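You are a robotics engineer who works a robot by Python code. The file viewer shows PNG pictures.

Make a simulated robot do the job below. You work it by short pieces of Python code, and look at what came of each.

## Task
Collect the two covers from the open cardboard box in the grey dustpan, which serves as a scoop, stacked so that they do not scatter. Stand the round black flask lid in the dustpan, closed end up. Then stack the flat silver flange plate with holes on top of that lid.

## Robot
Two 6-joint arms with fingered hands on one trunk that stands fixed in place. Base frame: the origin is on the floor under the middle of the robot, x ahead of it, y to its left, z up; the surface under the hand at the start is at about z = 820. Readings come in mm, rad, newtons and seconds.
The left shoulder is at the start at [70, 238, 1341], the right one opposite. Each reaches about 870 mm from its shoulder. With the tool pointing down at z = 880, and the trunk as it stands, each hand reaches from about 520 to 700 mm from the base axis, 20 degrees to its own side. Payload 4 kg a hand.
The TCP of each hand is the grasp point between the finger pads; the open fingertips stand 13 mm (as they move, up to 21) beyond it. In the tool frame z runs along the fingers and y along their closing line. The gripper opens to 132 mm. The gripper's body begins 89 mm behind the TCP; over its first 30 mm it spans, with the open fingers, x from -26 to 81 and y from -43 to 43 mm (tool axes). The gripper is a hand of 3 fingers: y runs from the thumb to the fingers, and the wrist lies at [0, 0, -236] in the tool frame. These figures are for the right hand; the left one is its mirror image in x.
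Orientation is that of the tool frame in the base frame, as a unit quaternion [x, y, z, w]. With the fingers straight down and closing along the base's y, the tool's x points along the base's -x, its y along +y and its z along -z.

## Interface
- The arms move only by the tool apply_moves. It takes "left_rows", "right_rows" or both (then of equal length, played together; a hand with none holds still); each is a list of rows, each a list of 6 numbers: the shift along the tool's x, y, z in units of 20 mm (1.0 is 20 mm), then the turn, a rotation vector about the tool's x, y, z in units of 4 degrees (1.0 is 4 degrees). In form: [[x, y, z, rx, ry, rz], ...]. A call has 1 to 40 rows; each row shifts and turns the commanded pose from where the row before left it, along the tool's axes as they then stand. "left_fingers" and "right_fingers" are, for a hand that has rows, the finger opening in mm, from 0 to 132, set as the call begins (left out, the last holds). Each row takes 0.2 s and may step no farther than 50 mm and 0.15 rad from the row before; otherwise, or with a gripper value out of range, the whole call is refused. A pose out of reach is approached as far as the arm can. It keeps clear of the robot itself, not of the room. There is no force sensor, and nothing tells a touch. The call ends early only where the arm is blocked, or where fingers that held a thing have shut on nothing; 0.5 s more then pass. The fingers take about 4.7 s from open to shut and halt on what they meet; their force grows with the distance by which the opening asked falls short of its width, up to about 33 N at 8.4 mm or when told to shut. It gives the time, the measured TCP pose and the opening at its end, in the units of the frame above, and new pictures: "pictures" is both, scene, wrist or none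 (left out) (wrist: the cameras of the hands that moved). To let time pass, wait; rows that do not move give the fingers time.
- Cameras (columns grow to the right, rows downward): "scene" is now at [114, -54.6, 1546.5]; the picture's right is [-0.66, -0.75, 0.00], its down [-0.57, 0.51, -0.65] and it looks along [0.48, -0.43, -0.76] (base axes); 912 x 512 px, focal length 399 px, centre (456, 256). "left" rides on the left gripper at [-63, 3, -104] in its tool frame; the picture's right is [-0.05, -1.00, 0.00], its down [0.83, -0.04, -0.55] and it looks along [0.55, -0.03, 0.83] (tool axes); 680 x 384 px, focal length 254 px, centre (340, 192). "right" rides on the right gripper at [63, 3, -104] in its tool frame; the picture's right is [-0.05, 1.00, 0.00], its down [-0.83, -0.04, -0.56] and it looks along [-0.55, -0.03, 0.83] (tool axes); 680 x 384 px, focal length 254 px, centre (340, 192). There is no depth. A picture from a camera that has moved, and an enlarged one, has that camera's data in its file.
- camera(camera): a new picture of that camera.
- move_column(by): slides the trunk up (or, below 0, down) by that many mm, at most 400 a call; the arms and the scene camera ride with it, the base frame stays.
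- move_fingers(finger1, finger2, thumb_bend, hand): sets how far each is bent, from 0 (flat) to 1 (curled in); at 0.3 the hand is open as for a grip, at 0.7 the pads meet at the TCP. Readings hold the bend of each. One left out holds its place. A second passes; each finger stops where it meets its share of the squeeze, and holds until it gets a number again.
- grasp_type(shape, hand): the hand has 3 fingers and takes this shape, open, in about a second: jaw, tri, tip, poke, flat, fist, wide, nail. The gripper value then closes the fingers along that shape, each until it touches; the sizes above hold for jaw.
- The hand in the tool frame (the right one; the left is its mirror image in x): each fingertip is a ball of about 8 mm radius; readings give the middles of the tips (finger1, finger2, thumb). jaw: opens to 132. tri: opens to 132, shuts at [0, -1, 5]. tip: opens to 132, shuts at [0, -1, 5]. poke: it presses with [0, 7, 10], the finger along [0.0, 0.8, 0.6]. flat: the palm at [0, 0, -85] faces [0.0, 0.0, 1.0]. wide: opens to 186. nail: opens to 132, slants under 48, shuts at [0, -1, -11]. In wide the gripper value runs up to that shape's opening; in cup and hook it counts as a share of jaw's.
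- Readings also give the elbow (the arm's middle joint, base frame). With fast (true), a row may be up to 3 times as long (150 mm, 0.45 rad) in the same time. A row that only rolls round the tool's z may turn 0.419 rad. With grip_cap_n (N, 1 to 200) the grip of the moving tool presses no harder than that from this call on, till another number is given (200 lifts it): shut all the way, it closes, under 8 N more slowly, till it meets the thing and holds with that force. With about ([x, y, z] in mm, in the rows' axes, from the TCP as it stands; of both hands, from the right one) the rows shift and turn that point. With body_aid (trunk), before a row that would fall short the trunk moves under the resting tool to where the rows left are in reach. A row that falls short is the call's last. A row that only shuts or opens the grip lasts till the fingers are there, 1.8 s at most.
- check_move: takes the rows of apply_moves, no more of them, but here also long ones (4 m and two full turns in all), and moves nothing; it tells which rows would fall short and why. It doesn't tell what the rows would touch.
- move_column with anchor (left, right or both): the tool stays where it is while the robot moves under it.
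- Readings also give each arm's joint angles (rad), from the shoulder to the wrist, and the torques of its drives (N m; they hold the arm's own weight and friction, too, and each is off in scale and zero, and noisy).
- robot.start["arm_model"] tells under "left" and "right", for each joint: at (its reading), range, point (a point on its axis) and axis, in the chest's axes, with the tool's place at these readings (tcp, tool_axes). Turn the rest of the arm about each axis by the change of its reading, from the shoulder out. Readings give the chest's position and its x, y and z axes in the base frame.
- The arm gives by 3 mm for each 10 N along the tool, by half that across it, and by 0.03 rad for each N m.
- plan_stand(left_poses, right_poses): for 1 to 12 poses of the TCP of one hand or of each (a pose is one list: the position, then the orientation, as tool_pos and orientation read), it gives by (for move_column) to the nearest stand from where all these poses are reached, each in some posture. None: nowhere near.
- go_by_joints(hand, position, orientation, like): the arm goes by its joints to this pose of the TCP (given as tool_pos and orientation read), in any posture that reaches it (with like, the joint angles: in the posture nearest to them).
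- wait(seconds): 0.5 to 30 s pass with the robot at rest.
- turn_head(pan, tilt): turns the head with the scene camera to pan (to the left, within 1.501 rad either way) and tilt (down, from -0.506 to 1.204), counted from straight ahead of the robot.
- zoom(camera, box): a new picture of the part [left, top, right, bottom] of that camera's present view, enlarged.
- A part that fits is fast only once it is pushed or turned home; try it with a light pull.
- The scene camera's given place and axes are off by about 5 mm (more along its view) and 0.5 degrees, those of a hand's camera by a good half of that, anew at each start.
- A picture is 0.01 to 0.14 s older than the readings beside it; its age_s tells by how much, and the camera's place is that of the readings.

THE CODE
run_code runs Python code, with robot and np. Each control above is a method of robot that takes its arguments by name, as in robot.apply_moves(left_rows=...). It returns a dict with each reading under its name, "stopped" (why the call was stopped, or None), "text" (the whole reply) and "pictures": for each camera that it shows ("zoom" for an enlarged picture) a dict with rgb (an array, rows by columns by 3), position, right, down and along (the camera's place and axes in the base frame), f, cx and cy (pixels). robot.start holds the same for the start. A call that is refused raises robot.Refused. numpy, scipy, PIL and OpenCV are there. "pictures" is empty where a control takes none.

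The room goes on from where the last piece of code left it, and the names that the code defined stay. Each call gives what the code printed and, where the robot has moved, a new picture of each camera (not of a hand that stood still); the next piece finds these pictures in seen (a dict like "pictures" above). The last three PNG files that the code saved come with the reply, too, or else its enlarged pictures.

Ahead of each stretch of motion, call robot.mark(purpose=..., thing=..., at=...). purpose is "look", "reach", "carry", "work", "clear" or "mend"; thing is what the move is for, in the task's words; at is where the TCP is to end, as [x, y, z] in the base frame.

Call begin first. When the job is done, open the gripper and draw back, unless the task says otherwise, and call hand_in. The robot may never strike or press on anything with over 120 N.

Request:
begin()

```text
The code runs in /workdir/runs/start0.
time: 0.0
left_tool_pos: [657.1, 235.7, 1020.5]
left_orientation: [0.0, 1.0, 0.001, -0.001]
left_gripper_width: 132.0
left_shape: jaw
left_bend: [0.3, 0.3, 0.3]
left_fingertips: [[-12.3, 73.5, 4.0], [12.4, 73.8, 4.8], [-0.4, -75.2, 3.9]]
left_joint angles: [0.944, 0.0, 0.0, 0.984, 0.0, -1.925, 1.571]
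left_joint torques: [19.14, 0.93, 1.07, 4.09, -0.31, 0.28, -0.13]
left_elbow: [348.7, 238.4, 1178.3]
right_tool_pos: [413.1, -466.0, 1139.8]
right_orientation: [-0.001, 1.0, 0.0, -0.001]
right_gripper_width: 131.9
right_shape: jaw
right_bend: [0.3, 0.3, 0.3]
right_fingertips: [[12.3, 73.8, 4.3], [-11.6, 73.6, 5.5], [-0.8, -74.9, 3.9]]
right_joint angles: [-0.086, 1.854, 0.0, 1.937, -1.337, 1.389, 1.929]
right_joint torques: [7.23, 12.91, 0.23, -1.45, 0.05, 0.07, -0.03]
right_elbow: [107.8, -545.0, 1426.2]
trunk travel left (down, up): [-786.0, 154.0]
chest position: [3.0, -1.4, 1341.2]
chest axes: [[1.0, -0.0002, -0.0028], [0.0002, 1.0, 0.0011], [0.0028, -0.0011, 1.0]]
head pan, tilt: [-0.726, 0.864]
at 0 s; pictures: scene, right, left
```

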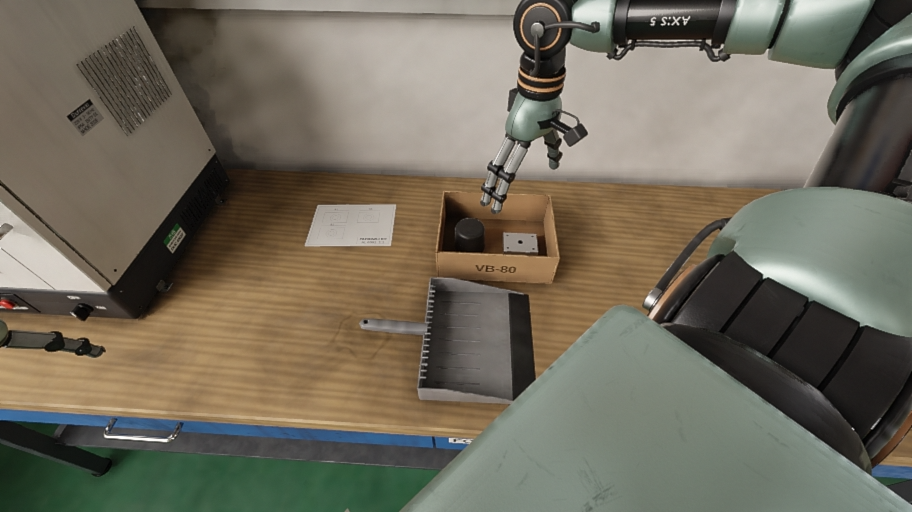

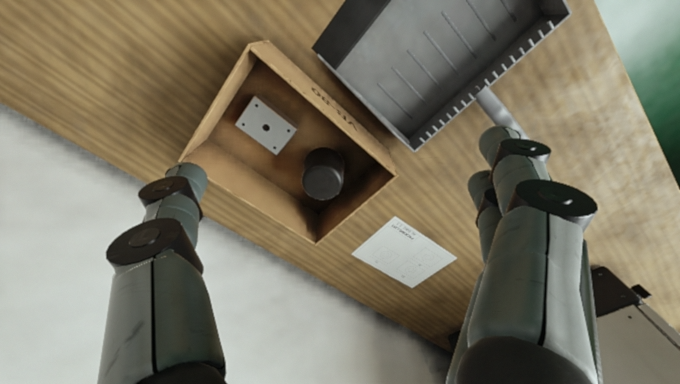

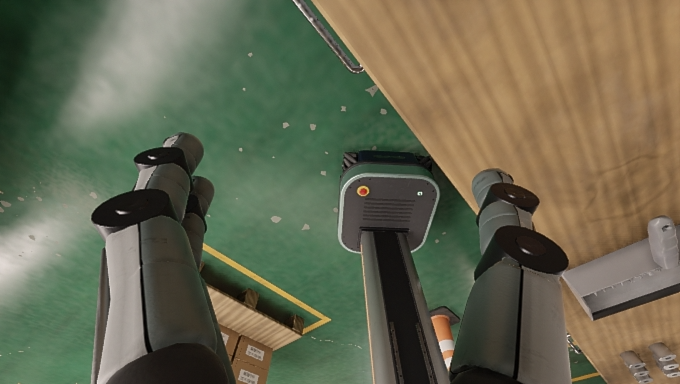

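```python
import json
from PIL import Image
S=robot.start
print(S.keys())
for k,p in S['pictures'].items():
    print(k,{a:(np.round(b,4).tolist() if a!='rgb' else b.shape) for a,b in p.items()})
print(json.dumps(S['arm_model'],default=lambda o:np.array(o).tolist()))
z1=robot.zoom(camera='scene',box=[420,170,580,290])['pictures']['zoom']
z2=robot.zoom(camera='scene',box=[345,255,565,420])['pictures']['zoom']
z3=robot.zoom(camera='right',box=[200,70,380,220])['pictures']['zoom']
for p in (z1,z2,z3):print({a:(np.round(b,4).tolist() if a!='rgb' else b.shape) for a,b in p.items()})
```

```text
dict_keys(['stopped', 'text', 'time', 'left_tool_pos', 'left_orientation', 'left_gripper_width', 'left_shape', 'left_bend', 'left_fingertips', 'left_joint angles', 'left_joint torques', 'left_elbow', 'right_tool_pos', 'right_orientation', 'right_gripper_width', 'right_shape', 'right_bend', 'right_fingertips', 'right_joint angles', 'right_joint torques', 'right_elbow', 'trunk travel left (down, up)', 'chest position', 'chest axes', 'head pan, tilt', 'pictures', 'arm_model'])
scene {'position': [114.0, -54.6, 1546.5], 'right': [-0.6641, -0.7477, 0.0011], 'down': [-0.5702, 0.5055, -0.6475], 'along': [0.4836, -0.4306, -0.7621], 'f': 398.7, 'cx': 456.0, 'cy': 256.0, 'age_s': 0.101, 'rgb': (512, 912, 3)}
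right {'position': [349.1, -461.3, 1243.3], 'right': [0.0516, 0.9986, 0.0015], 'down': [0.8311, -0.0438, 0.5544], 'along': [0.5537, -0.0273, -0.8322], 'f': 253.8, 'cx': 340.0, 'cy': 192.0, 'age_s': 0.094, 'rgb': (384, 680, 3)}
left {'position': [717.9, 240.5, 1125.6], 'right': [0.0533, -0.9986, -0.0014], 'down': [-0.8294, -0.045, 0.5568], 'along': [-0.556, -0.0286, -0.8307], 'f': 253.8, 'cx': 340.0, 'cy': 192.0, 'age_s': 0.088, 'rgb': (384, 680, 3)}
{"left": {"at": [0.94405, 0.0, 0.0, 0.98349, -0.00035, -1.92597, 1.57027], "range": [[-1.15192, 2.96706], [-0.40143, 2.56563], [0.0, 0.0], [0.03491, 2.51327], [-2.86234, 2.86234], [-2.00713, 2.00713], [-3.00197, 3.00197]], "point": [[66.3, 169.3, 0.4], [66.3, 239.1, 0.4], [144.3, 239.0, -55.8], [343.9, 238.9, -162.6], [448.9, 238.9, -155.1], [649.7, 239.0, -79.6], [650.0, 239.0, -134.6]], "axis": [[0.0, -1.0, 0.0011], [0.5842, 0.0009, 0.8116], [0.0, 0.0, 0.0], [0.0, -1.0, 0.0011], [-0.936, -0.0004, -0.3519], [0.0001, -1.0, 0.0008], [-0.0045, 0.0008, 1.0]], "slides": [false, false, false, false, false, false, false], "tcp": [650.8, 238.8, -315.9], "tool_axes": [[-1.0, 0.0004, -0.0045], [0.0004, 1.0, -0.0008], [0.0045, -0.0008, -1.0]]}, "right": {"at": [-0.08517, 1.85354, 0.0, 1.93714, -1.33675, 1.38928, 1.92824], "range": [[-1.15192, 2.96706], [-0.40143, 2.56563], [0.0, 0.0], [0.03491, 2.51327], [-2.86234, 2.86234], [-2.00713, 2.00713], [-3.00197, 3.00197]], "point": [[66.3, -166.4, 0.8], [66.3, -236.2, 0.9], [68.5, -328.6, 27.7], [103.4, -544.0, 87.8], [207.9, -536.1, 76.9], [405.7, -462.3, 39.0], [405.9, -462.4, -16.0]], "axis": [[0.0, -1.0, 0.0011], [-0.9966, 0.0001, 0.0823], [0.0, 0.0, 0.0], [0.0791, 0.2799, 0.9568], [0.9223, 0.3438, -0.1768], [-0.3497, 0.9368, -0.0028], [0.0045, -0.0013, -1.0]], "slides": [false, false, false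, false, false, false, false], "tcp": [406.8, -462.6, -197.4], "tool_axes": [[-1.0, 0.0002, -0.0045], [0.0002, 1.0, -0.0013], [0.0045, -0.0013, -1.0]]}}
{'position': [114.0, -54.6, 1546.5], 'right': [-0.6641, -0.7477, 0.0011], 'down': [-0.5702, 0.5055, -0.6475], 'along': [0.4836, -0.4306, -0.7621], 'f': 1701.2, 'cx': 268.3, 'cy': 366.9, 'age_s': 0.101, 'rgb': (512, 912, 3)}
{'position': [114.0, -54.6, 1546.5], 'right': [-0.6641, -0.7477, 0.0011], 'down': [-0.5702, 0.5055, -0.6475], 'along': [0.4836, -0.4306, -0.7621], 'f': 1237.2, 'cx': 459.1, 'cy': 3.1, 'age_s': 0.101, 'rgb': (512, 912, 3)}
{'position': [349.1, -461.3, 1243.3], 'right': [0.0516, 0.9986, 0.0015], 'down': [0.8311, -0.0438, 0.5544], 'along': [0.5537, -0.0273, -0.8322], 'f': 649.7, 'cx': 468.0, 'cy': 312.3, 'age_s': 0.094, 'rgb': (384, 680, 3)}
at 0 s; pictures: 002_zoom.png, 003_zoom.png, 004_zoom.png
```

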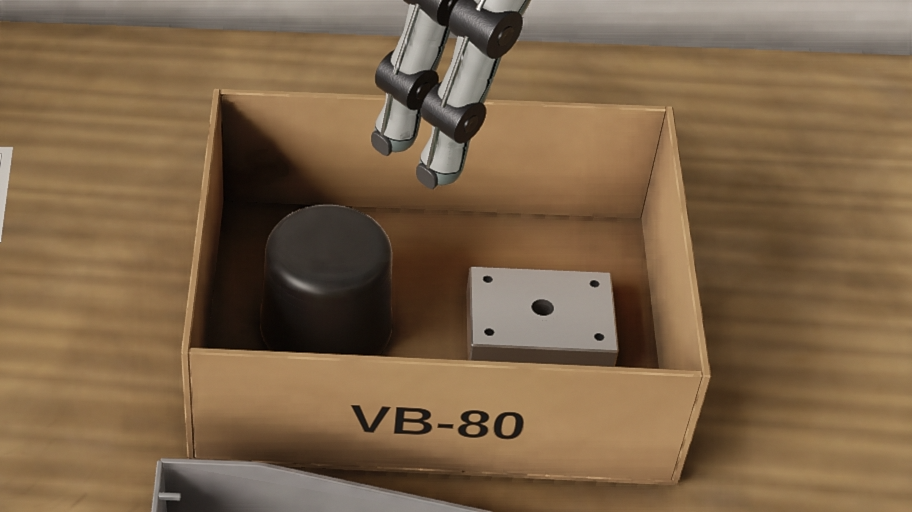

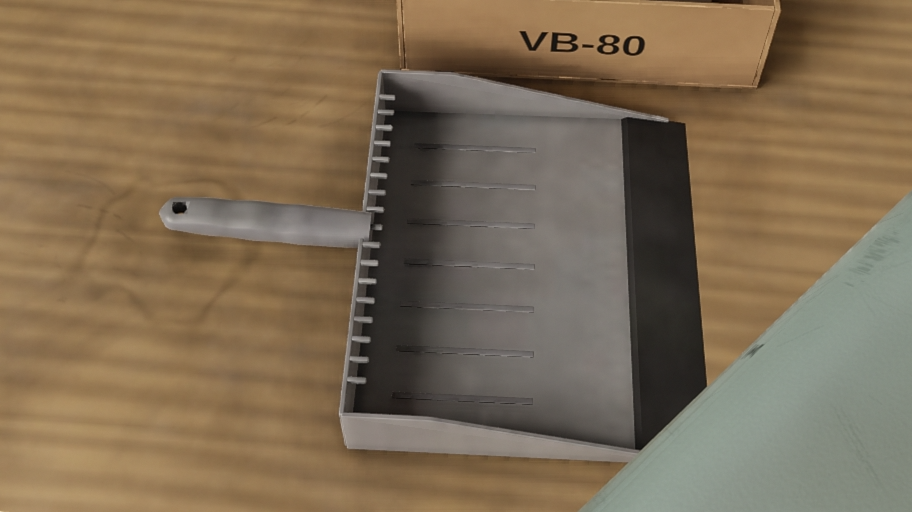

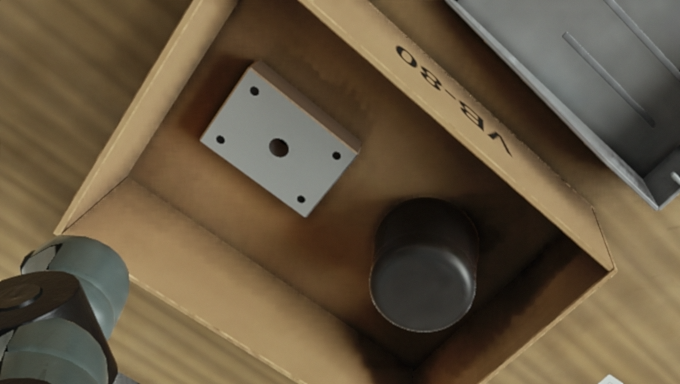

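```python
def ray(p,u,v):
    d=np.array(p['along'])+np.array(p['right'])*(u-p['cx'])/p['f']+np.array(p['down'])*(v-p['cy'])/p['f']
    return np.array(p['position'],float),d/np.linalg.norm(d)
def onz(p,u,v,z):
    o,d=ray(p,u,v);return o+d*(z-o[2])/d[2]
def tri(*obs):
    A=np.zeros((3,3));b=np.zeros(3);R=[]
    for p,u,v in obs:
        o,d=ray(p,u,v);M=np.eye(3)-np.outer(d,d);A+=M;b+=M@o;R.append((o,M))
    x=np.linalg.solve(A,b)
    return x,[round(float(np.linalg.norm(M@(x-o))),1) for o,M in R]
def proj(p,X):
    d=np.array(X,float)-np.array(p['position']);z=d@np.array(p['along'])
    return np.stack([p['cx']+p['f']*(d@np.array(p['right']))/z,p['cy']+p['f']*(d@np.array(p['down']))/z],-1)
np.set_printoptions(precision=1,suppress=True)
pts={'hole_c':((542.5,307),(278.5,147.5)),'h_farleft':((487.5,279),(301,199)),'h_farright':((594.5,283.5),(220,139.5)),'h_nearright':((599,337),(254.5,91)),'h_nearleft':((489,332),(337,155.5)),
'box_nearleft':((183,349),(616,271)),'box_farright':((672,107),(54,234)),'boxfloor_farright':((641,218),(130,177)),'pan_corner':((158,460),(658,209)),'lidtop':((328,243),(423,288)),'box_bottom_nearleft':((188,457),(595,207))}
for k,(a,b) in pts.items(): print(k,*tri((z1,*a),(z3,*b)))
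z4=robot.zoom(camera='scene',box=[445,205,545,265])['pictures']['zoom']
z5=robot.zoom(camera='right',box=[225,88,315,160])['pictures']['zoom']
z6=robot.zoom(camera='right',box=[280,138,370,208])['pictures']['zoom']
```

```text
hole_c [ 478.7 -580.6  863.7] [1.8, 1.8]
h_farleft [ 513.2 -574.1  862.5] [2.0, 2.0]
h_farright [ 471.1 -613.8  865.2] [1.4, 1.4]
h_nearright [ 444.5 -587.3  863.6] [1.3, 1.3]
h_nearleft [ 486.2 -546.8  862. ] [1.8, 1.8]
box_nearleft [ 544.2 -384.8  919.6] [3.2, 3.2]
box_farright [ 493.2 -685.2  936.8] [0.9, 0.9]
boxfloor_farright [ 494.6 -681.7  854.2] [0.4, 0.4]
pan_corner [ 526.4 -352.1  876.8] [3.1, 3.1]
lidtop [ 561.6 -498.9  901.8] [4.1, 4.1]
box_bottom_nearleft [ 542.2 -383.1  836.5] [3.4, 3.4]
at 0 s; pictures: 005_zoom.png, 006_zoom.png, 007_zoom.png
```

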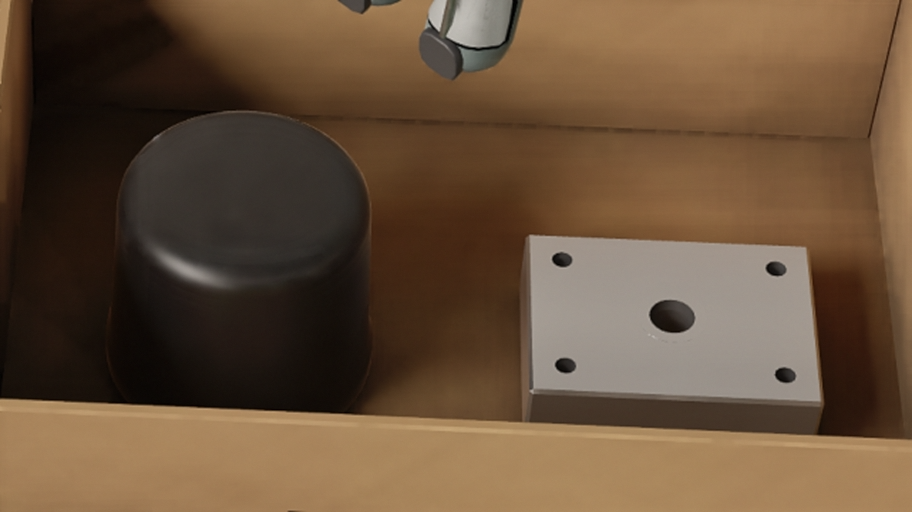

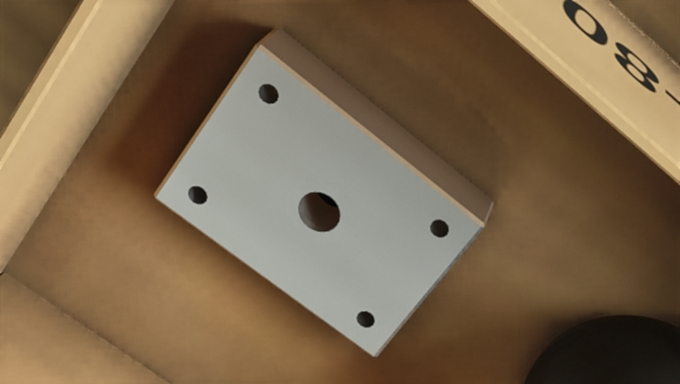

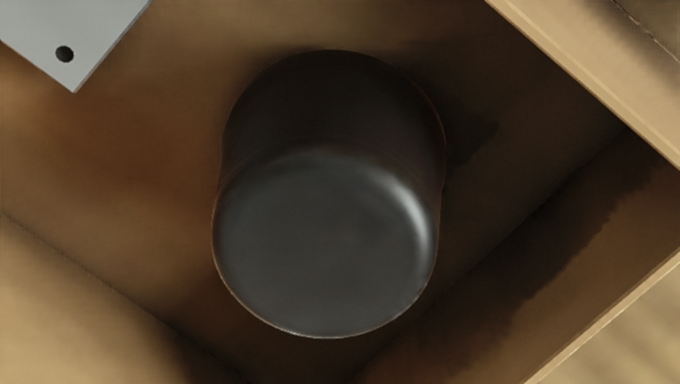

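```python
z7=robot.zoom(camera='scene',box=[295,190,415,260])['pictures']['zoom']
z8=robot.zoom(camera='right',box=[335,208,475,295])['pictures']['zoom']
z9=robot.zoom(camera='right',box=[300,0,580,160])['pictures']['zoom']
```

```text
at 0 s; pictures: 008_zoom.png, 009_zoom.png, 010_zoom.png
```

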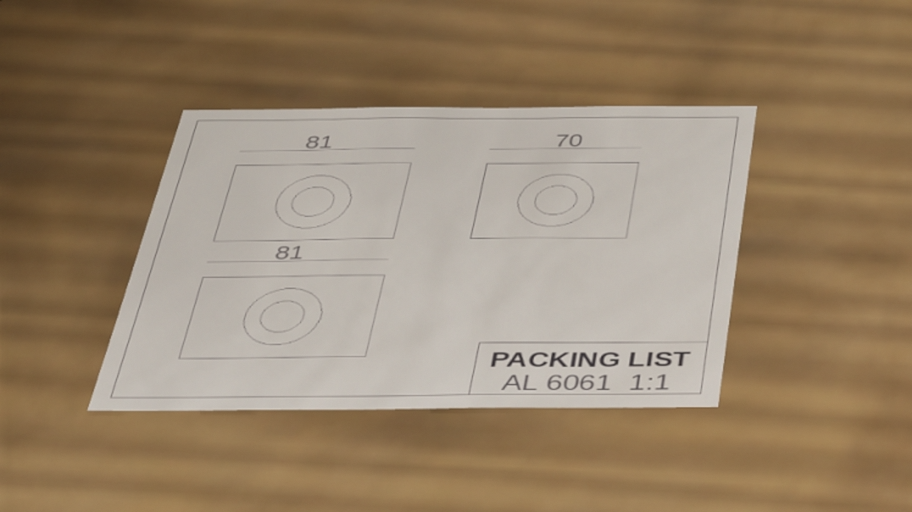

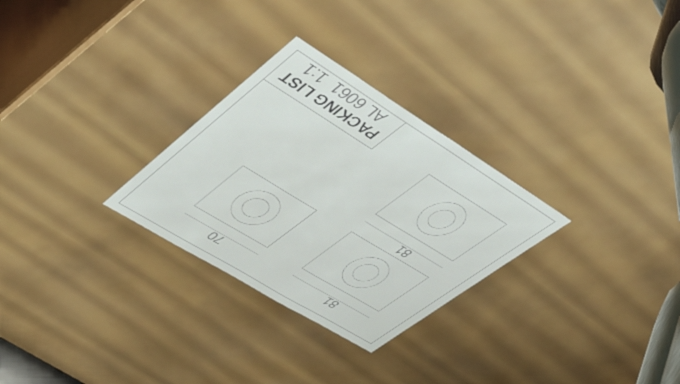

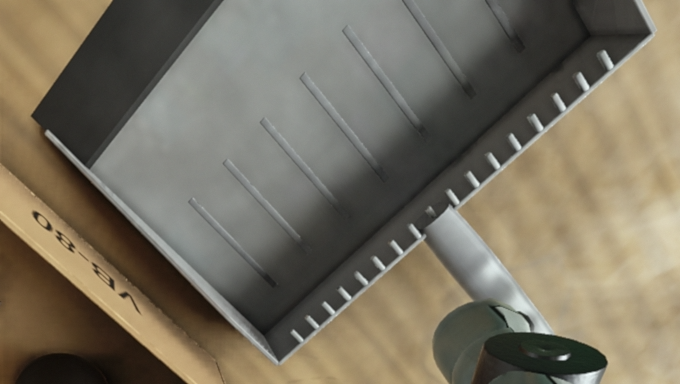

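```python
z10=robot.zoom(camera='left',box=[540,205,680,384])['pictures']['zoom']
z11=robot.zoom(camera='scene',box=[460,130,600,220])['pictures']['zoom']
z12=robot.zoom(camera='right',box=[160,25,420,255])['pictures']['zoom']
```

```text
at 0 s; pictures: 011_zoom.png, 012_zoom.png, 013_zoom.png
```

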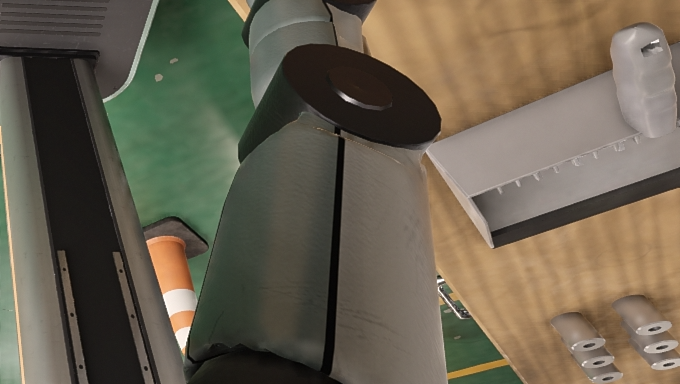

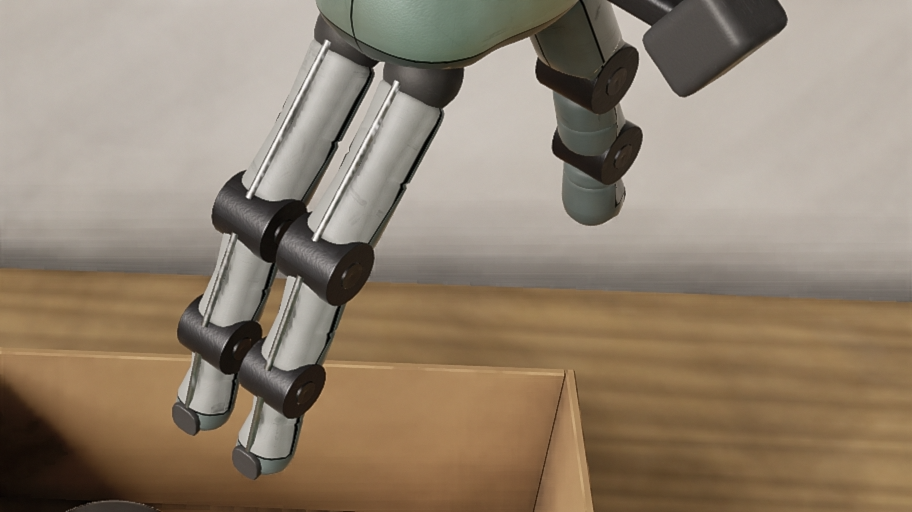

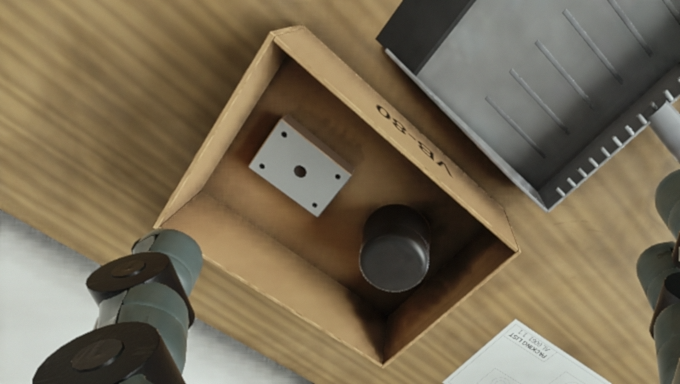

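```python
from scipy.optimize import least_squares
from scipy.spatial.transform import Rotation as Rot
C={'pa1':((z7,718,407),(z8,296,37)),'pa2':((z7,757,106),(z8,103,204)),'pa3':((z7,183,110),(z8,371,352)),'pa4':((z7,88,410),(z8,571,221)),
'pc1':((z7,555,200),(z8,255,207)),'pc2':((z7,313,202),(z8,365,272)),'pc3':((z7,282,316),(z8,441,219)),
'd1':((z2,380,70),(z9,279,364)),'d2':((z2,340,414),(z9,656,32)),'lip':((z2,685,123),(z9,32,116)),'lip2':((z2,623,119),(z9,89,168)),
'r1':((z2,535,150),(z9,191,200)),'r2':((z2,535,187),(z9,226,161)),'r3':((z2,534,226),(z9,263,120)),'r4':((z2,534,267),(z9,303,74)),'r5':((z2,533,310),(z9,346,27)),'rr1':((z2,415,146),(z9,274,284)),
'b1':((z1,183,349),(z12,521,251)),'b2':((z1,710,377),(z12,272,31)),'b3':((z1,672,107),(z12,153,227)),'b4':((z1,214,90),(z12,384,366)),'bb2':((z1,678,483),(z12,303,26)),'bb1':((z1,188,457),(z12,505,209)),
'bf3':((z4,869,138),(z3,130,177)),
'hc':((z4,672,316),(z5,319,211.5)),'h1':((z4,562,259.5),(z5,365.5,319)),'h2':((z4,776,268.5),(z5,197.5,195)),'h3':((z4,785.5,375),(z5,268,93.5)),'h4':((z4,565.5,365.5),(z5,439,228.5))}
for k,o in C.items(): print(k,*tri(*o))
Rt=Rot.from_quat(S['right_orientation']).as_matrix();Pt=np.array(S['right_tool_pos'])
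tips=[Pt+Rt@np.array(t) for t in S['right_fingertips']]
print(proj(z11,tips)); print(proj(S['pictures']['right'],tips))
```

```text
pa1 [ 694.1 -362.8  830.3] [2.3, 2.3]
pa2 [ 803.3 -457.8  830.7] [2.7, 2.7]
pa3 [ 939.5 -301.9  829.8] [2.8, 2.8]
pa4 [ 829.2 -206.8  831.1] [2.5, 2.5]
pc1 [ 811.6 -376.7  829.5] [2.9, 2.9]
pc2 [ 867.2 -312.7  829.5] [2.7, 2.7]
pc3 [ 825.3 -276.4  830. ] [2.7, 2.7]
d1 [ 525.3 -352.2  878.9] [2.9, 2.9]
d2 [ 356.3 -185.9  877.8] [2.8, 2.8]
lip [ 377.5 -501.2  836.5] [1.0, 1.0]
lip2 [ 406.7 -469.6  839.6] [1.4, 1.4]
r1 [ 429.  -407.1  837.4] [2.0, 2.0]
r2 [ 407.9 -386.7  837.5] [1.9, 1.9]
r3 [ 387.4 -366.2  836.4] [2.0, 2.0]
r4 [ 365.8 -345.7  836.3] [2.1, 2.1]
r5 [ 345.2 -325.   835.6] [2.0, 2.0]
rr1 [ 486.6 -348.9  834.5] [2.7, 2.7]
b1 [ 543.  -384.2  920.7] [3.5, 3.5]
b2 [ 363.2 -559.4  925.4] [0.7, 0.7]
b3 [ 492.6 -684.8  937.3] [1.2, 1.2]
b4 [ 681.9 -521.1  916.7] [3.9, 3.9]
bb2 [ 364.1 -560.5  838.8] [0.0, 0.0]
bb1 [ 542.5 -384.   834.6] [4.2, 4.2]
bf3 [ 494.7 -682.   853.7] [0.3, 0.3]
hc [ 478.6 -580.6  863.6] [1.6, 1.6]
h1 [ 513.2 -574.1  862.5] [1.9, 1.9]
h2 [ 471.  -613.5  865.6] [1.3, 1.3]
h3 [ 444.4 -587.4  863.8] [1.2, 1.2]
h4 [ 486.4 -547.4  861.3] [1.8, 1.8]
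[[269.1 458.5]
 [205.6 415.9]
 [592.  203.5]]
[[495.9 148.5]
 [481.  190.5]
 [188.1 187.9]]
at 0 s; pictures: none, as the robot has not moved
```

```python
def camfix(p,c):
    R=Rot.from_rotvec(c[3:6]).as_matrix()
    q=dict(p);q['position']=np.array(p['position'])+c[:3]
    for a in('right','down','along'):q[a]=R@np.array(p[a])
    q['k']=c[6];q['f']=p['f']*(1+c[7]);return q
def projk(p,X):
    d=np.array(X,float)-np.array(p['position']);z=d@np.array(p['along'])
    x=(d@np.array(p['right']))/z;y=(d@np.array(p['down']))/z;s=1+p.get('k',0)*(x*x+y*y)
    return np.stack([p['cx']+p['f']*x*s,p['cy']+p['f']*y*s],-1)
names=list(C)
groups=[['pa1','pa2','pa3','pa4','pc1','pc2','pc3','bb1','bb2'],['b1','b2','b3','b4'],['hc','h1','h2','h3','h4'],['d1','d2'],['r1','r2','r3','r4','r5']]
tipobs=[(266,447),(207,403),(592,197)]
def fit(sk,sf):
    def res(x):
        cs,cr=x[:8],x[8:16];X=dict(zip(names,x[16:].reshape(-1,3)));r=[]
        for n in names:
            for (p,u,v),c,s in zip(C[n],(cs,cr),(0.0008,0.002)):
                r+=list((projk(camfix(p,c),X[n])-[u,v])/p['f']/s)
        for g in groups:
            z=np.array([X[n][2] for n in g]);r+=list((z-z.mean())/0.7)
        r.append((X['bf3'][2]-X['bb1'][2]-3)/2)
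        for t,o in zip(tips,tipobs): r+=list((projk(camfix(z11,cs),t)-o)/10)
        r+=list(cs/[4,4,4,.007,.007,.007,sk,sf])+list(cr/[2.5,2.5,2.5,.005,.005,.005,sk,sf])
        return np.array(r)
    x0=np.r_[np.zeros(16),np.concatenate([tri(*C[n])[0] for n in names])]
    s=least_squares(res,x0,x_scale='jac',loss='soft_l1')
    with np.printoptions(precision=4): print('cost',s.cost,s.x[:8],s.x[8:16])
    X=dict(zip(names,s.x[16:].reshape(-1,3)))
    print({n:np.round(X[n],1).tolist() for n in names})
    return s.x[:8],s.x[8:16],X
fA=fit(1e-5,1e-5);fB=fit(.05,.01)
```

```text
cost 10.442723164180077 [-4.0095  0.2373 -3.3676  0.0008 -0.0038  0.0015 -0.      0.    ] [ 3.5597 -0.108   2.7005 -0.0021  0.0006 -0.0026  0.     -0.    ]
{'pa1': [699.0, -363.3, 826.3], 'pa2': [809.7, -459.5, 826.3], 'pa3': [946.4, -302.4, 826.3], 'pa4': [835.8, -206.4, 826.5], 'pc1': [817.1, -377.5, 826.3], 'pc2': [873.0, -313.2, 826.3], 'pc3': [831.2, -276.5, 826.3], 'd1': [529.3, -352.2, 874.2], 'd2': [358.0, -184.1, 874.4], 'lip': [380.6, -504.2, 826.3], 'lip2': [410.3, -471.7, 830.3], 'r1': [432.5, -407.8, 830.1], 'r2': [411.0, -387.0, 830.2], 'r3': [390.0, -366.1, 830.1], 'r4': [368.1, -345.3, 830.2], 'r5': [347.0, -324.2, 830.1], 'rr1': [490.5, -348.8, 828.6], 'b1': [548.0, -384.7, 914.6], 'b2': [366.3, -565.0, 914.2], 'b3': [506.2, -705.3, 914.2], 'b4': [686.4, -522.7, 914.2], 'bb2': [367.4, -565.6, 826.4], 'bb1': [549.0, -384.8, 826.6], 'bf3': [506.8, -699.3, 829.9], 'hc': [485.8, -587.8, 849.6], 'h1': [521.0, -580.7, 849.6], 'h2': [478.8, -622.9, 849.6], 'h3': [450.6, -594.9, 849.6], 'h4': [492.9, -552.6, 849.6]}
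cost 10.131010529367039 [-4.079   0.2286 -2.9979  0.0005 -0.0037  0.0013 -0.0243  0.0047] [ 3.8938  0.0653  2.1775 -0.0014  0.0007 -0.0025 -0.0017 -0.0007]
{'pa1': [697.0, -363.4, 828.3], 'pa2': [807.0, -459.1, 828.4], 'pa3': [943.7, -302.6, 828.3], 'pa4': [833.7, -206.8, 828.4], 'pc1': [814.5, -377.5, 828.3], 'pc2': [870.4, -313.3, 828.3], 'pc3': [828.8, -276.8, 828.3], 'd1': [528.4, -352.3, 875.8], 'd2': [357.7, -184.6, 875.9], 'lip': [380.5, -503.5, 828.2], 'lip2': [410.1, -471.2, 832.2], 'r1': [432.2, -407.6, 832.0], 'r2': [410.8, -386.9, 832.1], 'r3': [389.8, -366.1, 832.0], 'r4': [367.9, -345.3, 832.1], 'r5': [346.9, -324.3, 832.0], 'rr1': [489.8, -348.9, 830.6], 'b1': [547.1, -384.7, 916.0], 'b2': [366.3, -564.1, 915.6], 'b3': [505.5, -703.7, 915.6], 'b4': [684.6, -521.9, 915.6], 'bb2': [367.3, -564.6, 828.4], 'bb1': [548.0, -384.7, 828.6], 'bf3': [506.0, -697.5, 831.9], 'hc': [485.3, -586.7, 851.2], 'h1': [520.3, -579.6, 851.2], 'h2': [478.3, -621.7, 851.2], 'h3': [450.2, -593.7, 851.2], 'h4': [492.3, -551.7, 851.2]}
at 0 s; pictures: none, as the robot has not moved
```

```python
import cv2
cs,cr,X=fA
Z4,Z5,Z6,Z2,Z9,Z1=camfix(z4,cs),camfix(z5,cr),camfix(z6,cr),camfix(z2,cs),camfix(z9,cr),camfix(z1,cs)
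pc=[onz(Z4,u,v,849.6) for u,v in [(529,235),(806,247),(822,402),(533,390)]]
pc2=[onz(Z5,u,v,849.6) for u,v in [(375,356),(156,195),(261,44),(483,226)]]
print(np.array(pc),np.array(pc2))
for P in(pc,pc2):print([round(np.linalg.norm(P[i]-P[i-1]),1) for i in range(4)],[round(np.degrees(np.arctan2(*(P[i]-P[i-1])[1::-1])),1) for i in range(4)])
for z in(835,832,829.5,826):print(z,proj(Z5,[*pc2[2][:2],z]),proj(Z5,[*pc2[3][:2],z]))
# lid silhouette
sil4=[(243,111),(200,116),(160,135),(130,165),(118,200),(290,118),(330,139),(358,170),(370,205),(114,260),(108,330),(371,260),(372,330),(112,370),(128,400),(366,380),(348,410)]
sil6=[(325,338),(280,329),(240,300),(218,268),(212,235),(370,329),(410,302),(432,265),(439,225),(219,180),(224,135),(240,95),(280,61),(330,50),(380,59),(420,88),(441,125),(445,165)]
def lidpts(x):
    cx,cy,zt,r0,r1,fr=x;zb=829.5
    prof=[(r0,zb)]+[(r1-fr+fr*np.cos(a),zt-fr+fr*np.sin(a)) for a in np.linspace(0,np.pi/2,7)]
    t=np.linspace(0,2*np.pi,180)
    return np.concatenate([np.c_[cx+r*np.cos(t),cy+r*np.sin(t),0*t+z] for r,z in prof])
def sd(p,P,obs):
    h=cv2.convexHull(proj(p,P).astype(np.float32))
    return [cv2.pointPolygonTest(h,(float(u),float(v)),True) for u,v in obs]
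f=lambda x:np.r_[sd(Z4,lidpts(x),sil4),sd(Z6,lidpts(x),sil6)]
s=least_squares(f,[565,-500,890,34,32,6],diff_step=1e-4,x_scale=1)
print(s.x,s.fun)
lid=s.x
for n,(u,v) in {'rib4front':(534,267),'rib4rear':(405,263),'rib7f':(532,401),'lipback_near':(636,447),'floorback_far':(395,112)}.items():print(n,onz(Z2,u,v,829))
```

```text
[[ 533.7 -580.6  849.6]
 [ 478.7 -635.4  849.6]
 [ 437.6 -594.7  849.6]
 [ 492.4 -539.5  849.6]] [[ 533.8 -580.1  849.6]
 [ 478.1 -635.3  849.6]
 [ 436.9 -593.6  849.6]
 [ 492.9 -539.1  849.6]]
[np.float64(58.2), np.float64(77.6), np.float64(57.9), np.float64(77.8)] [np.float64(-44.9), np.float64(-135.1), np.float64(135.3), np.float64(45.2)]
[np.float64(57.9), np.float64(78.5), np.float64(58.6), np.float64(78.1)] [np.float64(-45.0), np.float64(-135.3), np.float64(134.6), np.float64(44.2)]
835 [275.1  31.9] [489.8 209.5]
832 [277.9  29.5] [491.1 206.2]
829.5 [280.2  27.5] [492.2 203.5]
826 [283.3  24.8] [493.7 199.8]
[ 569.6 -503.1  893.5   37.1   33.9    7.2] [ 0.6  0.   0.7 -0.  -0.2  0.3  1.1  1.2 -0.1  0.3 -0.3 -0.7 -1.3  1.5
  1.  -0.6 -2.1 -2.2 -2.2  0.2 -0.5  0.3 -0.5  0.6  0.7 -0.6  1.1 -0.
  1.2  0.9  1.  -0.3 -0.  -0.  -1.1]
rib4front [ 368.7 -345.7  829. ]
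rib4rear [ 425.8 -285.6  829. ]
rib7f [ 305.3 -283.4  829. ]
lipback_near [ 245.3 -309.5  829. ]
floorback_far [ 521.7 -356.6  829. ]
at 0 s; pictures: none, as the robot has not moved
```

```python
def uv(u,v,z):return np.array([(u+v)/2**.5,(u-v)/2**.5,z])
def touv(P):P=np.array(P);return np.array([(P[0]+P[1])/2**.5,(P[0]-P[1])/2**.5,P[2]])
Rdown=Rot.from_quat([0,1,0,0])
def Ryaw(d):return Rot.from_euler('z',d,degrees=True)*Rdown
def rows_from(P0,R0,poses):
    rows=[]
    for P,R in poses:
        rows.append([*(R0.inv().apply(np.array(P,float)-P0)/20),*(np.degrees((R0.inv()*R).as_rotvec())/4)]);P0,R0=np.array(P,float),R
    return [[float(a) for a in r] for r in rows]
def path(P0,R0,way,R1,n,blend=40,rot_span=(0,1)):
    W=[np.array(P0,float)]+[np.array(w,float) for w in way];pts=[W[0]]
    for i in range(1,len(W)-1):
        a,b,c=W[i-1:i+2];la,lc=np.linalg.norm(a-b),np.linalg.norm(c-b)
        A=b+(a-b)/la*min(blend,la/2);Cc=b+(c-b)/lc*min(blend,lc/2)
        pts+=[(1-t)**2*A+2*t*(1-t)*b+t*t*Cc for t in np.linspace(0,1,20)]
    pts.append(W[-1]);pts=np.array(pts)
    L=np.r_[0,np.cumsum(np.linalg.norm(np.diff(pts,axis=0),axis=1))]
    rv=(R0.inv()*R1).as_rotvec();out=[]
    for t in np.arange(1,n+1)/n:
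        s=(1-np.cos(np.pi*t))/2
        q=np.clip((s-rot_span[0])/(rot_span[1]-rot_span[0]),0,1)
        out.append((np.array([np.interp(s*L[-1],L,pts[:,k]) for k in range(3)]),R0*Rot.from_rotvec(rv*q)))
    return out
P0=np.array(S['right_tool_pos']);R0=Rot.from_quat(S['right_orientation'])
RG=Ryaw(45)
D=uv(55,504,0);print(D)
plan=[([569.6,-503.1,960],RG),([569.6,-503.1,870],RG),([569.6,-503.1,985],RG),([*D[:2],985],RG),([*D[:2],868],RG),([*D[:2],970],RG),([485.6,-587.4,970],RG),([485.6,-587.4,848],RG),([485.6,-587.4,970],RG),([*D[:2],970],RG),([*D[:2],912],RG),([*D[:2],1050],RG)]
print(robot.check_move(right_rows=rows_from(P0,R0,plan))['text'])
print(robot.plan_stand(right_poses=[[*map(float,p),*map(float,r.as_quat())] for p,r in plan])['text'])
AM=S['arm_model']['right']
def fk(q,rd=S):
    T=np.eye(4);J=[]
    for i in range(7):
        a=np.array(AM['axis'][i]);p=np.array(AM['point'][i]);J.append((T@np.r_[p,1])[:3])
        if np.linalg.norm(a)<.5:continue
        R=Rot.from_rotvec(a/np.linalg.norm(a)*(q[i]-AM['at'][i])).as_matrix();M=np.eye(4);M[:3,:3]=R;M[:3,3]=p-R@p;T=T@M
    Cx=np.array(rd['chest axes']).T;c=np.array(rd['chest position'])
    return c+Cx@(T@np.r_[AM['tcp'],1])[:3],Cx@T[:3,:3]@np.array(AM['tool_axes']).T,[c+Cx@j for j in J]
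def ik(P,R,q0):
    def r(q):
        p,M,_=fk(q);return np.r_[p-P,300*(Rot.from_matrix(M)*R.inv()).as_rotvec(),1e-2*(q-q0)]
    return least_squares(r,q0).x
q=np.array(S['right_joint angles']);Pp,Rp=P0,R0
for P,R in plan:
    for p,r in path(Pp,Rp,[P],R,8):q=ik(p,r,q)
    Pp,Rp=np.array(P),R
    print(np.array(P),np.round(q,2).tolist(),'elbow',fk(q)[2][3])
```

```text
[ 395.3 -317.5    0. ]
right hand would fall short: row 1, 2, 3, 4, 5, 6, 8, 9, 10, 11, 12 (row 1: joint 1, 2 at its end (1 is at the shoulder); short by 22.0 mm and 0.07 rad; the last pose is in reach with the trunk moved by 150.0 mm; with body_aid the robot looks for a place from which the rows are in reach)
right fingertips at the last pose, as now bent (base frame): [[333.0, -272.0, 1046.0], [350.0, -255.0, 1046.0], [446.0, -369.0, 1047.0]]
by: None
[ 569.6 -503.1  960. ] [-1.28, 2.6, -0.0, 1.02, -0.21, 0.81, 0.4] elbow [ 340.4 -404.  1391.5]
[ 569.6 -503.1  870. ] [-1.59, 2.66, -0.0, 0.76, 0.01, 0.8, 0.29] elbow [ 352.3 -386.8 1305.6]
[ 569.6 -503.1  985. ] [-1.21, 2.58, -0.0, 1.06, -0.26, 0.84, 0.43] elbow [ 333.9 -407.6 1410.5]
[ 395.3 -317.5  985. ] [-0.82, 2.67, -0.0, 2.14, -1.22, 0.34, 1.62] elbow [ 297.2 -384.6 1515.2]
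[ 395.3 -317.5  868. ] [-1.22, 2.8, -0.0, 1.93, -1.78, 0.12, 2.25] elbow [ 362.7 -345.6 1418.4]
[ 395.3 -317.5  970. ] [-0.87, 2.68, -0.0, 2.12, -1.26, 0.31, 1.67] elbow [ 307.8 -379.9 1504.6]
[ 485.6 -587.4  970. ] [-1.09, 2.29, -0.0, 1.19, -0.51, 0.78, 0.38] elbow [ 270.9 -478.5 1412.4]
[ 485.6 -587.4  848. ] [-1.58, 2.45, -0.0, 0.87, 0.01, 0.69, 0.08] elbow [ 315.  -443.1 1309.1]
[ 485.6 -587.4  970. ] [-1.09, 2.29, -0.0, 1.19, -0.51, 0.78, 0.38] elbow [ 270.9 -478.5 1412.4]
[ 395.3 -317.5  970. ] [-0.87, 2.68, -0.0, 2.12, -1.26, 0.31, 1.67] elbow [ 307.8 -379.9 1504.6]
[ 395.3 -317.5  912. ] [-1.07, 2.75, -0.0, 2.03, -1.5, 0.19, 1.93] elbow [ 343.2 -360.4 1458.1]
[ 395.3 -317.5 1050. ] [-0.59, 2.61, -0.0, 2.21, -1.04, 0.51, 1.45] elbow [ 247.9 -400.3 1554.5]
at 0 s; pictures: scene
```

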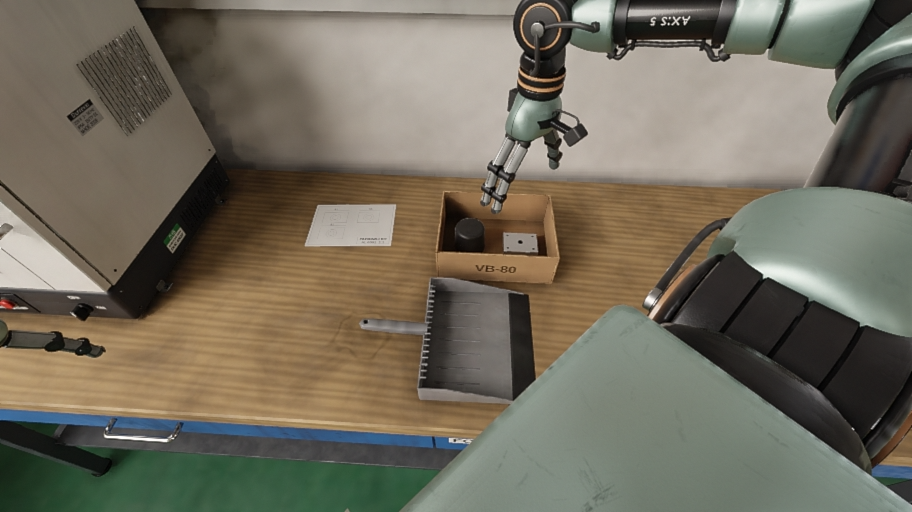

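```python
RNG=np.array(AM['range']);idx=[0,1,3,4,5,6]
def marg(q):
    m=np.minimum(q-RNG[:,0],RNG[:,1]-q)[idx];return round(float(m.min()),2),idx[int(m.argmin())]+1
qu=np.array([-.9,2.5,0,1.5,-.8,.8,1.]);qd=np.array([.3,.5,0,1.3,.4,-1.6,-1.5])
keys={'lidUp':[569.6,-503.1,975],'lid':[569.6,-503.1,875],'panUp':[*D[:2],960],'pan':[*D[:2],873],'pan2Up':uv(50,564,970),'pan2':uv(50,564,873),'plUp':[485.6,-587.4,955],'pl':[485.6,-587.4,848]}
for nm,q0 in(('up',qu),('down',qd)):
  for dz in((-300,-250,-200,-150,-100) if nm=='up' else (-50,0,50,100,150)):
    o=[]
    for k,P in keys.items():
        P=np.array(P)-[0,0,dz];q=ik(P,RG,q0);e=np.linalg.norm(fk(q)[0]-P)
        o.append(f"{k}:{marg(q)}"+('' if e<1 else f' e{e:.0f}'))
    print(nm,dz,' '.join(o))
print(q.round(2).tolist())
```

```text
up -300 lidUp:(-0.05, 2) lid:(0.0, 2) panUp:(-0.14, 2) pan:(-0.05, 2) pan2Up:(-0.04, 2) pan2:(0.05, 2) plUp:(0.26, 2) pl:(0.35, 2)
up -250 lidUp:(-0.02, 2) lid:(0.01, 2) panUp:(-0.08, 2) pan:(-0.03, 2) pan2Up:(0.01, 2) pan2:(0.08, 2) plUp:(0.31, 2) pl:(0.35, 2)
up -200 lidUp:(0.0, 2) lid:(0.01, 2) panUp:(-0.04, 2) pan:(-0.03, 2) pan2Up:(0.05, 2) pan2:(0.07, 2) plUp:(0.34, 2) pl:(0.32, 1)
up -150 lidUp:(0.01, 2) lid:(-0.0, 2) panUp:(-0.03, 2) pan:(-0.06, 2) pan2Up:(0.08, 2) pan2:(0.04, 2) plUp:(0.35, 2) pl:(0.16, 1)
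up -100 lidUp:(0.01, 2) lid:(-0.08, 1) panUp:(-0.04, 2) pan:(-0.11, 2) pan2Up:(0.07, 2) pan2:(-0.01, 2) plUp:(0.34, 1) pl:(-0.02, 1)
down -50 lidUp:(0.06, 6) lid:(0.31, 6) panUp:(-0.23, 6) pan:(-0.01, 6) pan2Up:(-0.16, 6) pan2:(0.06, 6) plUp:(0.16, 6) pl:(0.29, 7)
down 0 lidUp:(0.18, 6) lid:(0.3, 7) panUp:(-0.11, 6) pan:(0.13, 6) pan2Up:(-0.05, 6) pan2:(0.18, 6) plUp:(0.27, 6) pl:(0.22, 7)
down 50 lidUp:(0.31, 6) lid:(0.24, 7) panUp:(0.02, 6) pan:(0.26, 6) pan2Up:(0.07, 6) pan2:(0.31, 6) plUp:(0.3, 7) pl:(0.13, 7)
down 100 lidUp:(0.3, 7) lid:(0.15, 4) e12 panUp:(0.16, 6) pan:(0.41, 6) pan2Up:(0.19, 6) pan2:(0.45, 6) plUp:(0.23, 7) pl:(-0.0, 7) e8
down 150 lidUp:(0.24, 7) lid:(0.15, 4) e31 panUp:(0.3, 6) pan:(0.56, 6) pan2Up:(0.32, 6) pan2:(0.57, 7) plUp:(0.14, 7) pl:(0.01, 7) e30
[0.68, 0.54, 0.0, 0.19, 0.49, -0.94, -3.0]
at 0 s; pictures: none, as the robot has not moved
```

```python
keys={'lidUp':[569.6,-503.1,980],'lid':[569.6,-503.1,878],'wall':uv(50,615,980),'panUp':uv(55,534,960),'pan':uv(55,534,876),'pan0Up':uv(55,504,960),'pan0':uv(55,504,876),'plUp':[485.6,-587.4,960],'pl':[485.6,-587.4,848]}
def show(q0,dz,R):
    for k,P in keys.items():
        P=np.array(P)-[0,0,dz];q=ik(P,R,np.array(q0,float));e=np.linalg.norm(fk(q)[0]-P)
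        print('  ',k,q.round(2).tolist(),marg(q),round(e,1),fk(q)[2][3]+[0,0,dz])
print('down noflip');show([.4,.55,0,1.2,-2.7,1.6,.4],50,RG)
def Rtilt(t,yaw=45):return Rot.from_rotvec(np.radians(t)*uv(0,1,0))*Ryaw(yaw)
print(Rtilt(8).apply([0,0,-236]))
for dz,t in((-140,0),(-130,8),(-100,12)):
    print('up',dz,t);show(qu,dz,Rtilt(t))
sc=camfix(S['pictures']['scene'],cs)
print('machine corner',touv(onz(sc,140,318,824)),'table edge',touv(onz(sc,100,416,824)),touv(onz(sc,400,433,824)),'wall',touv(onz(sc,400,176,824)),'left hand',touv(S['left_tool_pos']))
```

```text
down noflip
   lidUp [0.7, 0.53, -0.0, 0.95, -2.74, 1.71, 0.49] (0.12, 5) 0.0 [ 270.9 -398.7 1199.2]
   lid [0.79, 0.45, 0.0, 0.51, -2.82, 1.36, 0.39] (0.04, 5) 0.0 [ 294.7 -377.  1208.8]
   wall [0.24, 0.55, 0.0, 1.69, -2.58, 1.92, 0.85] (0.09, 6) 0.0 [ 164.6 -403.8 1132.9]
   panUp [0.06, 0.44, 0.0, 1.93, -2.67, 1.95, 0.95] (0.06, 6) 0.0 [ 115.5 -374.2 1103.8]
   pan [0.0, 0.35, -0.0, 1.74, -2.79, 1.73, 0.84] (0.07, 5) 0.0 [ 100.4 -346.2 1090.2]
   pan0Up [-0.0, 0.39, -0.0, 2.02, -2.71, 1.98, 0.97] (0.02, 6) 0.0 [  98.  -359.7 1095.1]
   pan0 [-0.06, 0.3, -0.0, 1.82, -2.84, 1.75, 0.86] (0.03, 5) 0.0 [  80.  -332.3 1084.1]
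   plUp [0.44, 0.78, 0.0, 1.07, -2.45, 1.64, 0.44] (0.37, 6) 0.0 [ 194.4 -462.5 1198.2]
   pl [0.57, 0.63, -0.0, 0.61, -2.6, 1.32, 0.27] (0.26, 5) 0.0 [ 233.8 -425.7 1188.7]
[-23.2 -23.2 233.7]
up -140 0
   lidUp [-0.89, 2.55, 0.0, 1.15, -0.42, 1.06, 0.52] (0.01, 2) 0.0 [ 294.4 -416.  1347.1]
   lid [-1.12, 2.57, 0.0, 1.1, -0.31, 0.88, 0.46] (-0.0, 2) 0.0 [ 324.3 -411.6 1293. ]
   wall [-0.51, 2.49, -0.0, 1.84, -0.78, 0.85, 1.0] (0.08, 2) 0.0 [ 220.1 -433.4 1408. ]
   panUp [-0.46, 2.54, 0.0, 2.13, -0.9, 0.7, 1.26] (0.02, 2) 0.0 [ 213.2 -417.9 1426.3]
   pan [-0.72, 2.59, 0.0, 2.08, -1.04, 0.47, 1.39] (-0.02, 2) 0.0 [ 271.9 -406.7 1386.1]
   pan0Up [-0.43, 2.59, -0.0, 2.22, -0.92, 0.64, 1.34] (-0.03, 2) 0.0 [ 209.8 -405.1 1438. ]
   pan0 [-0.71, 2.64, 0.0, 2.18, -1.13, 0.42, 1.53] (-0.07, 2) 0.0 [ 274.1 -393.2 1395.3]
   plUp [-0.69, 2.21, -0.0, 1.29, -0.79, 1.07, 0.53] (0.35, 2) 0.0 [ 213.8 -494.8 1330.5]
   pl [-1.03, 2.27, -0.0, 1.22, -0.57, 0.81, 0.41] (0.12, 1) 0.0 [ 262.1 -482.4 1282.9]
up -130 8
   lidUp [-0.85, 2.46, -0.0, 1.21, -0.36, 0.96, 0.44] (0.1, 2) 0.0 [ 276.2 -438.6 1354.7]
   lid [-1.1, 2.49, -0.0, 1.15, -0.2, 0.79, 0.33] (0.05, 1) 0.0 [ 310.1 -431.7 1301. ]
   wall [-0.45, 2.31, -0.0, 1.89, -0.9, 0.8, 1.02] (0.26, 2) 0.0 [ 189.9 -475.6 1391.9]
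   panUp [-0.39, 2.29, 0.0, 2.18, -1.15, 0.71, 1.37] (0.28, 2) 0.0 [ 177.6 -479.5 1394.5]
   pan [-0.7, 2.38, -0.0, 2.13, -1.31, 0.44, 1.5] (0.19, 2) 0.0 [ 240.5 -459.5 1370.1]
   pan0Up [-0.37, 2.3, -0.0, 2.28, -1.23, 0.69, 1.49] (0.23, 4) 0.0 [ 173.4 -477.  1400.1]
   pan0 [-0.68, 2.4, 0.0, 2.22, -1.47, 0.42, 1.71] (0.16, 2) 0.0 [ 242. -454. 1376.]
   plUp [-0.64, 2.1, 0.0, 1.3, -0.75, 1.02, 0.45] (0.46, 2) 0.0 [ 190.4 -513.7 1324.7]
   pl [-1.03, 2.2, 0.0, 1.21, -0.43, 0.76, 0.24] (0.13, 1) 0.0 [ 245.1 -497.7 1283.2]
up -100 12
   lidUp [-0.89, 2.42, -0.0, 1.22, -0.29, 0.87, 0.36] (0.14, 2) 0.0 [ 275.5 -448.9 1370.1]
   lid [-1.17, 2.47, 0.0, 1.13, -0.05, 0.73, 0.19] (-0.02, 1) 0.0 [ 312.4 -437.  1311.1]
   wall [-0.49, 2.21, -0.0, 1.91, -0.99, 0.72, 1.04] (0.36, 2) 0.0 [ 185.2 -495.5 1395.8]
   panUp [-0.44, 2.15, -0.0, 2.19, -1.34, 0.68, 1.44] (0.32, 4) 0.0 [ 170.5 -506.9 1386.3]
   pan [-0.78, 2.32, 0.0, 2.11, -1.48, 0.34, 1.6] (0.25, 2) 0.0 [ 243.8 -473.3 1374.6]
   pan0Up [-0.42, 2.13, 0.0, 2.29, -1.45, 0.69, 1.58] (0.22, 4) 0.0 [ 165.1 -509.6 1384.8]
   pan0 [-0.78, 2.33, -0.0, 2.2, -1.73, 0.34, 1.87] (0.24, 2) 0.0 [ 245.2 -470.4 1377.8]
   plUp [-0.7, 2.06, -0.0, 1.29, -0.68, 0.94, 0.37] (0.45, 1) 0.0 [ 189.6 -520.1 1338.7]
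   pl [-1.14, 2.2, 0.0, 1.15, -0.21, 0.71, 0.05] (0.01, 1) 0.0 [ 253.  -497.  1292.8]
machine corner [729.3 519.2 824. ] table edge [684.3 320.3 824. ] [149.9 323.6 824. ] wall [ 256.3 1020.   824. ] left hand [ 631.3  298.  1020.5]
at 0 s; pictures: none, as the robot has not moved
```

```python
RG=Rtilt(5)
D=uv(55,504,0)
plan=[([569.6,-503.1,960],RG),([569.6,-503.1,875],RG),([569.6,-503.1,990],RG),([*D[:2],985],RG),([*D[:2],870],RG),([485.6,-587.4,970],RG),([485.6,-587.4,846],RG),([*D[:2],912],RG),([*D[:2],1020],RG)]
print(robot.plan_stand(right_poses=[[*map(float,p),*map(float,r.as_quat())] for p,r in plan])['text'])
show(qu,-145,RG)
print(robot.check_move(right_rows=rows_from(P0,R0,[(np.array(p)+[0,0,145],r) for p,r in plan]))['text'])
```

```text
by: -200.0
   lidUp [-0.84, 2.5, 0.0, 1.18, -0.39, 1.02, 0.48] (0.07, 2) 0.0 [ 279.9 -429.9 1346. ]
   lid [-1.07, 2.52, 0.0, 1.15, -0.27, 0.84, 0.4] (0.05, 2) 0.0 [ 311.7 -425.6 1294.4]
   wall [-0.45, 2.38, 0.0, 1.87, -0.84, 0.84, 1.01] (0.19, 2) 0.0 [ 196.6 -459.2 1392.5]
   panUp [-0.39, 2.39, -0.0, 2.16, -1.03, 0.72, 1.32] (0.17, 2) 0.0 [ 185.3 -456.1 1402.8]
   pan [-0.67, 2.45, -0.0, 2.12, -1.19, 0.48, 1.44] (0.12, 2) 0.0 [ 244.8 -443.  1371.7]
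   pan0Up [-0.36, 2.42, 0.0, 2.26, -1.07, 0.69, 1.42] (0.15, 2) 0.0 [ 181.  -449.4 1411.9]
   pan0 [-0.65, 2.48, 0.0, 2.22, -1.31, 0.44, 1.62] (0.09, 2) 0.0 [ 246.4 -434.7 1379.6]
   plUp [-0.63, 2.14, 0.0, 1.3, -0.78, 1.06, 0.49] (0.42, 2) 0.0 [ 195.4 -507.1 1319.7]
   pl [-0.98, 2.21, 0.0, 1.23, -0.53, 0.8, 0.34] (0.17, 1) 0.0 [ 245.1 -494.8 1278.1]
every row is in reach
right fingertips at the last pose, as now bent (base frame): [[333.0, -271.0, 1160.0], [350.0, -255.0, 1162.0], [446.0, -369.0, 1162.0]]
at 0 s; pictures: scene
```

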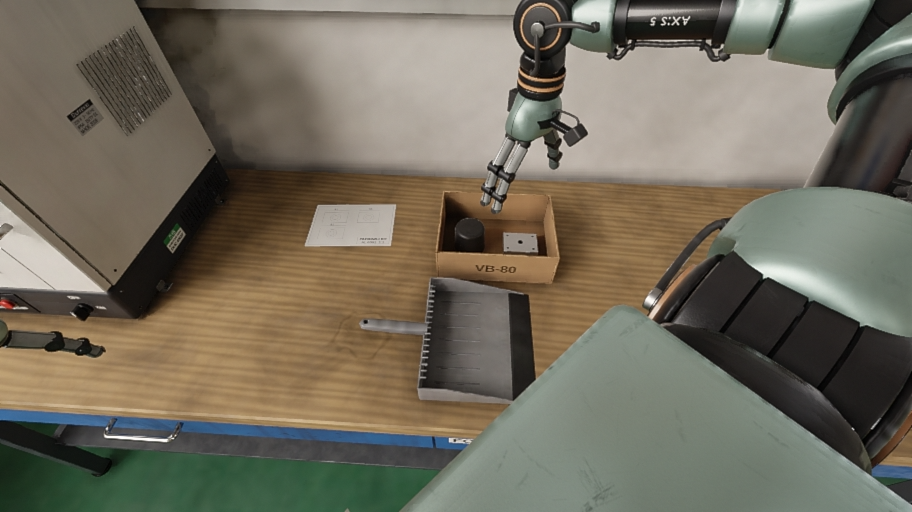

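```python
robot.mark(purpose='reach',thing='round black flask lid',at=[569.6,-503.1,878])
r=robot.move_column(by=-140)
print(r['text'])
y1=robot.zoom(camera='right',box=[175,65,295,165])['pictures']['zoom']
y2=robot.zoom(camera='right',box=[335,225,490,325])['pictures']['zoom']
y3=robot.zoom(camera='scene',box=[420,130,590,260])['pictures']['zoom']
```

```text
time: 2.2
left_tool_pos: [657.2, 237.0, 881.8]
left_orientation: [0.0, 1.0, 0.001, 0.0]
left_gripper_width: 132.0
left_shape: jaw
left_bend: [0.3, 0.3, 0.3]
left_fingertips: [[-12.3, 73.5, 4.0], [12.4, 73.8, 4.8], [-0.4, -75.2, 3.9]]
left_joint angles: [0.948, 0.0, 0.0, 0.979, -0.002, -1.927, 1.569]
left_joint torques: [18.75, 0.86, 1.15, 3.83, -0.31, 0.38, -0.13]
left_elbow: [348.2, 238.1, 1039.2]
right_tool_pos: [412.2, -465.2, 999.4]
right_orientation: [-0.001, 1.0, 0.001, -0.001]
right_gripper_width: 131.9
right_shape: jaw
right_bend: [0.3, 0.3, 0.3]
right_fingertips: [[12.3, 73.8, 4.3], [-11.6, 73.6, 5.5], [-0.8, -74.9, 3.9]]
right_joint angles: [-0.086, 1.857, 0.0, 1.936, -1.332, 1.389, 1.927]
right_joint torques: [6.91, 12.52, 0.18, -1.28, 0.0, 0.0, -0.01]
right_elbow: [109.2, -543.2, 1290.0]
trunk travel left (down, up): [-646.0, 294.0]
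chest position: [1.5, -2.4, 1200.4]
chest axes: [[1.0, 0.0, -0.0025], [0.0, 1.0, 0.001], [0.0025, -0.001, 1.0]]
head pan, tilt: [-0.726, 0.864]
at 2 s; pictures: scene, right, left, 021_zoom.png, 022_zoom.png, 023_zoom.png
```

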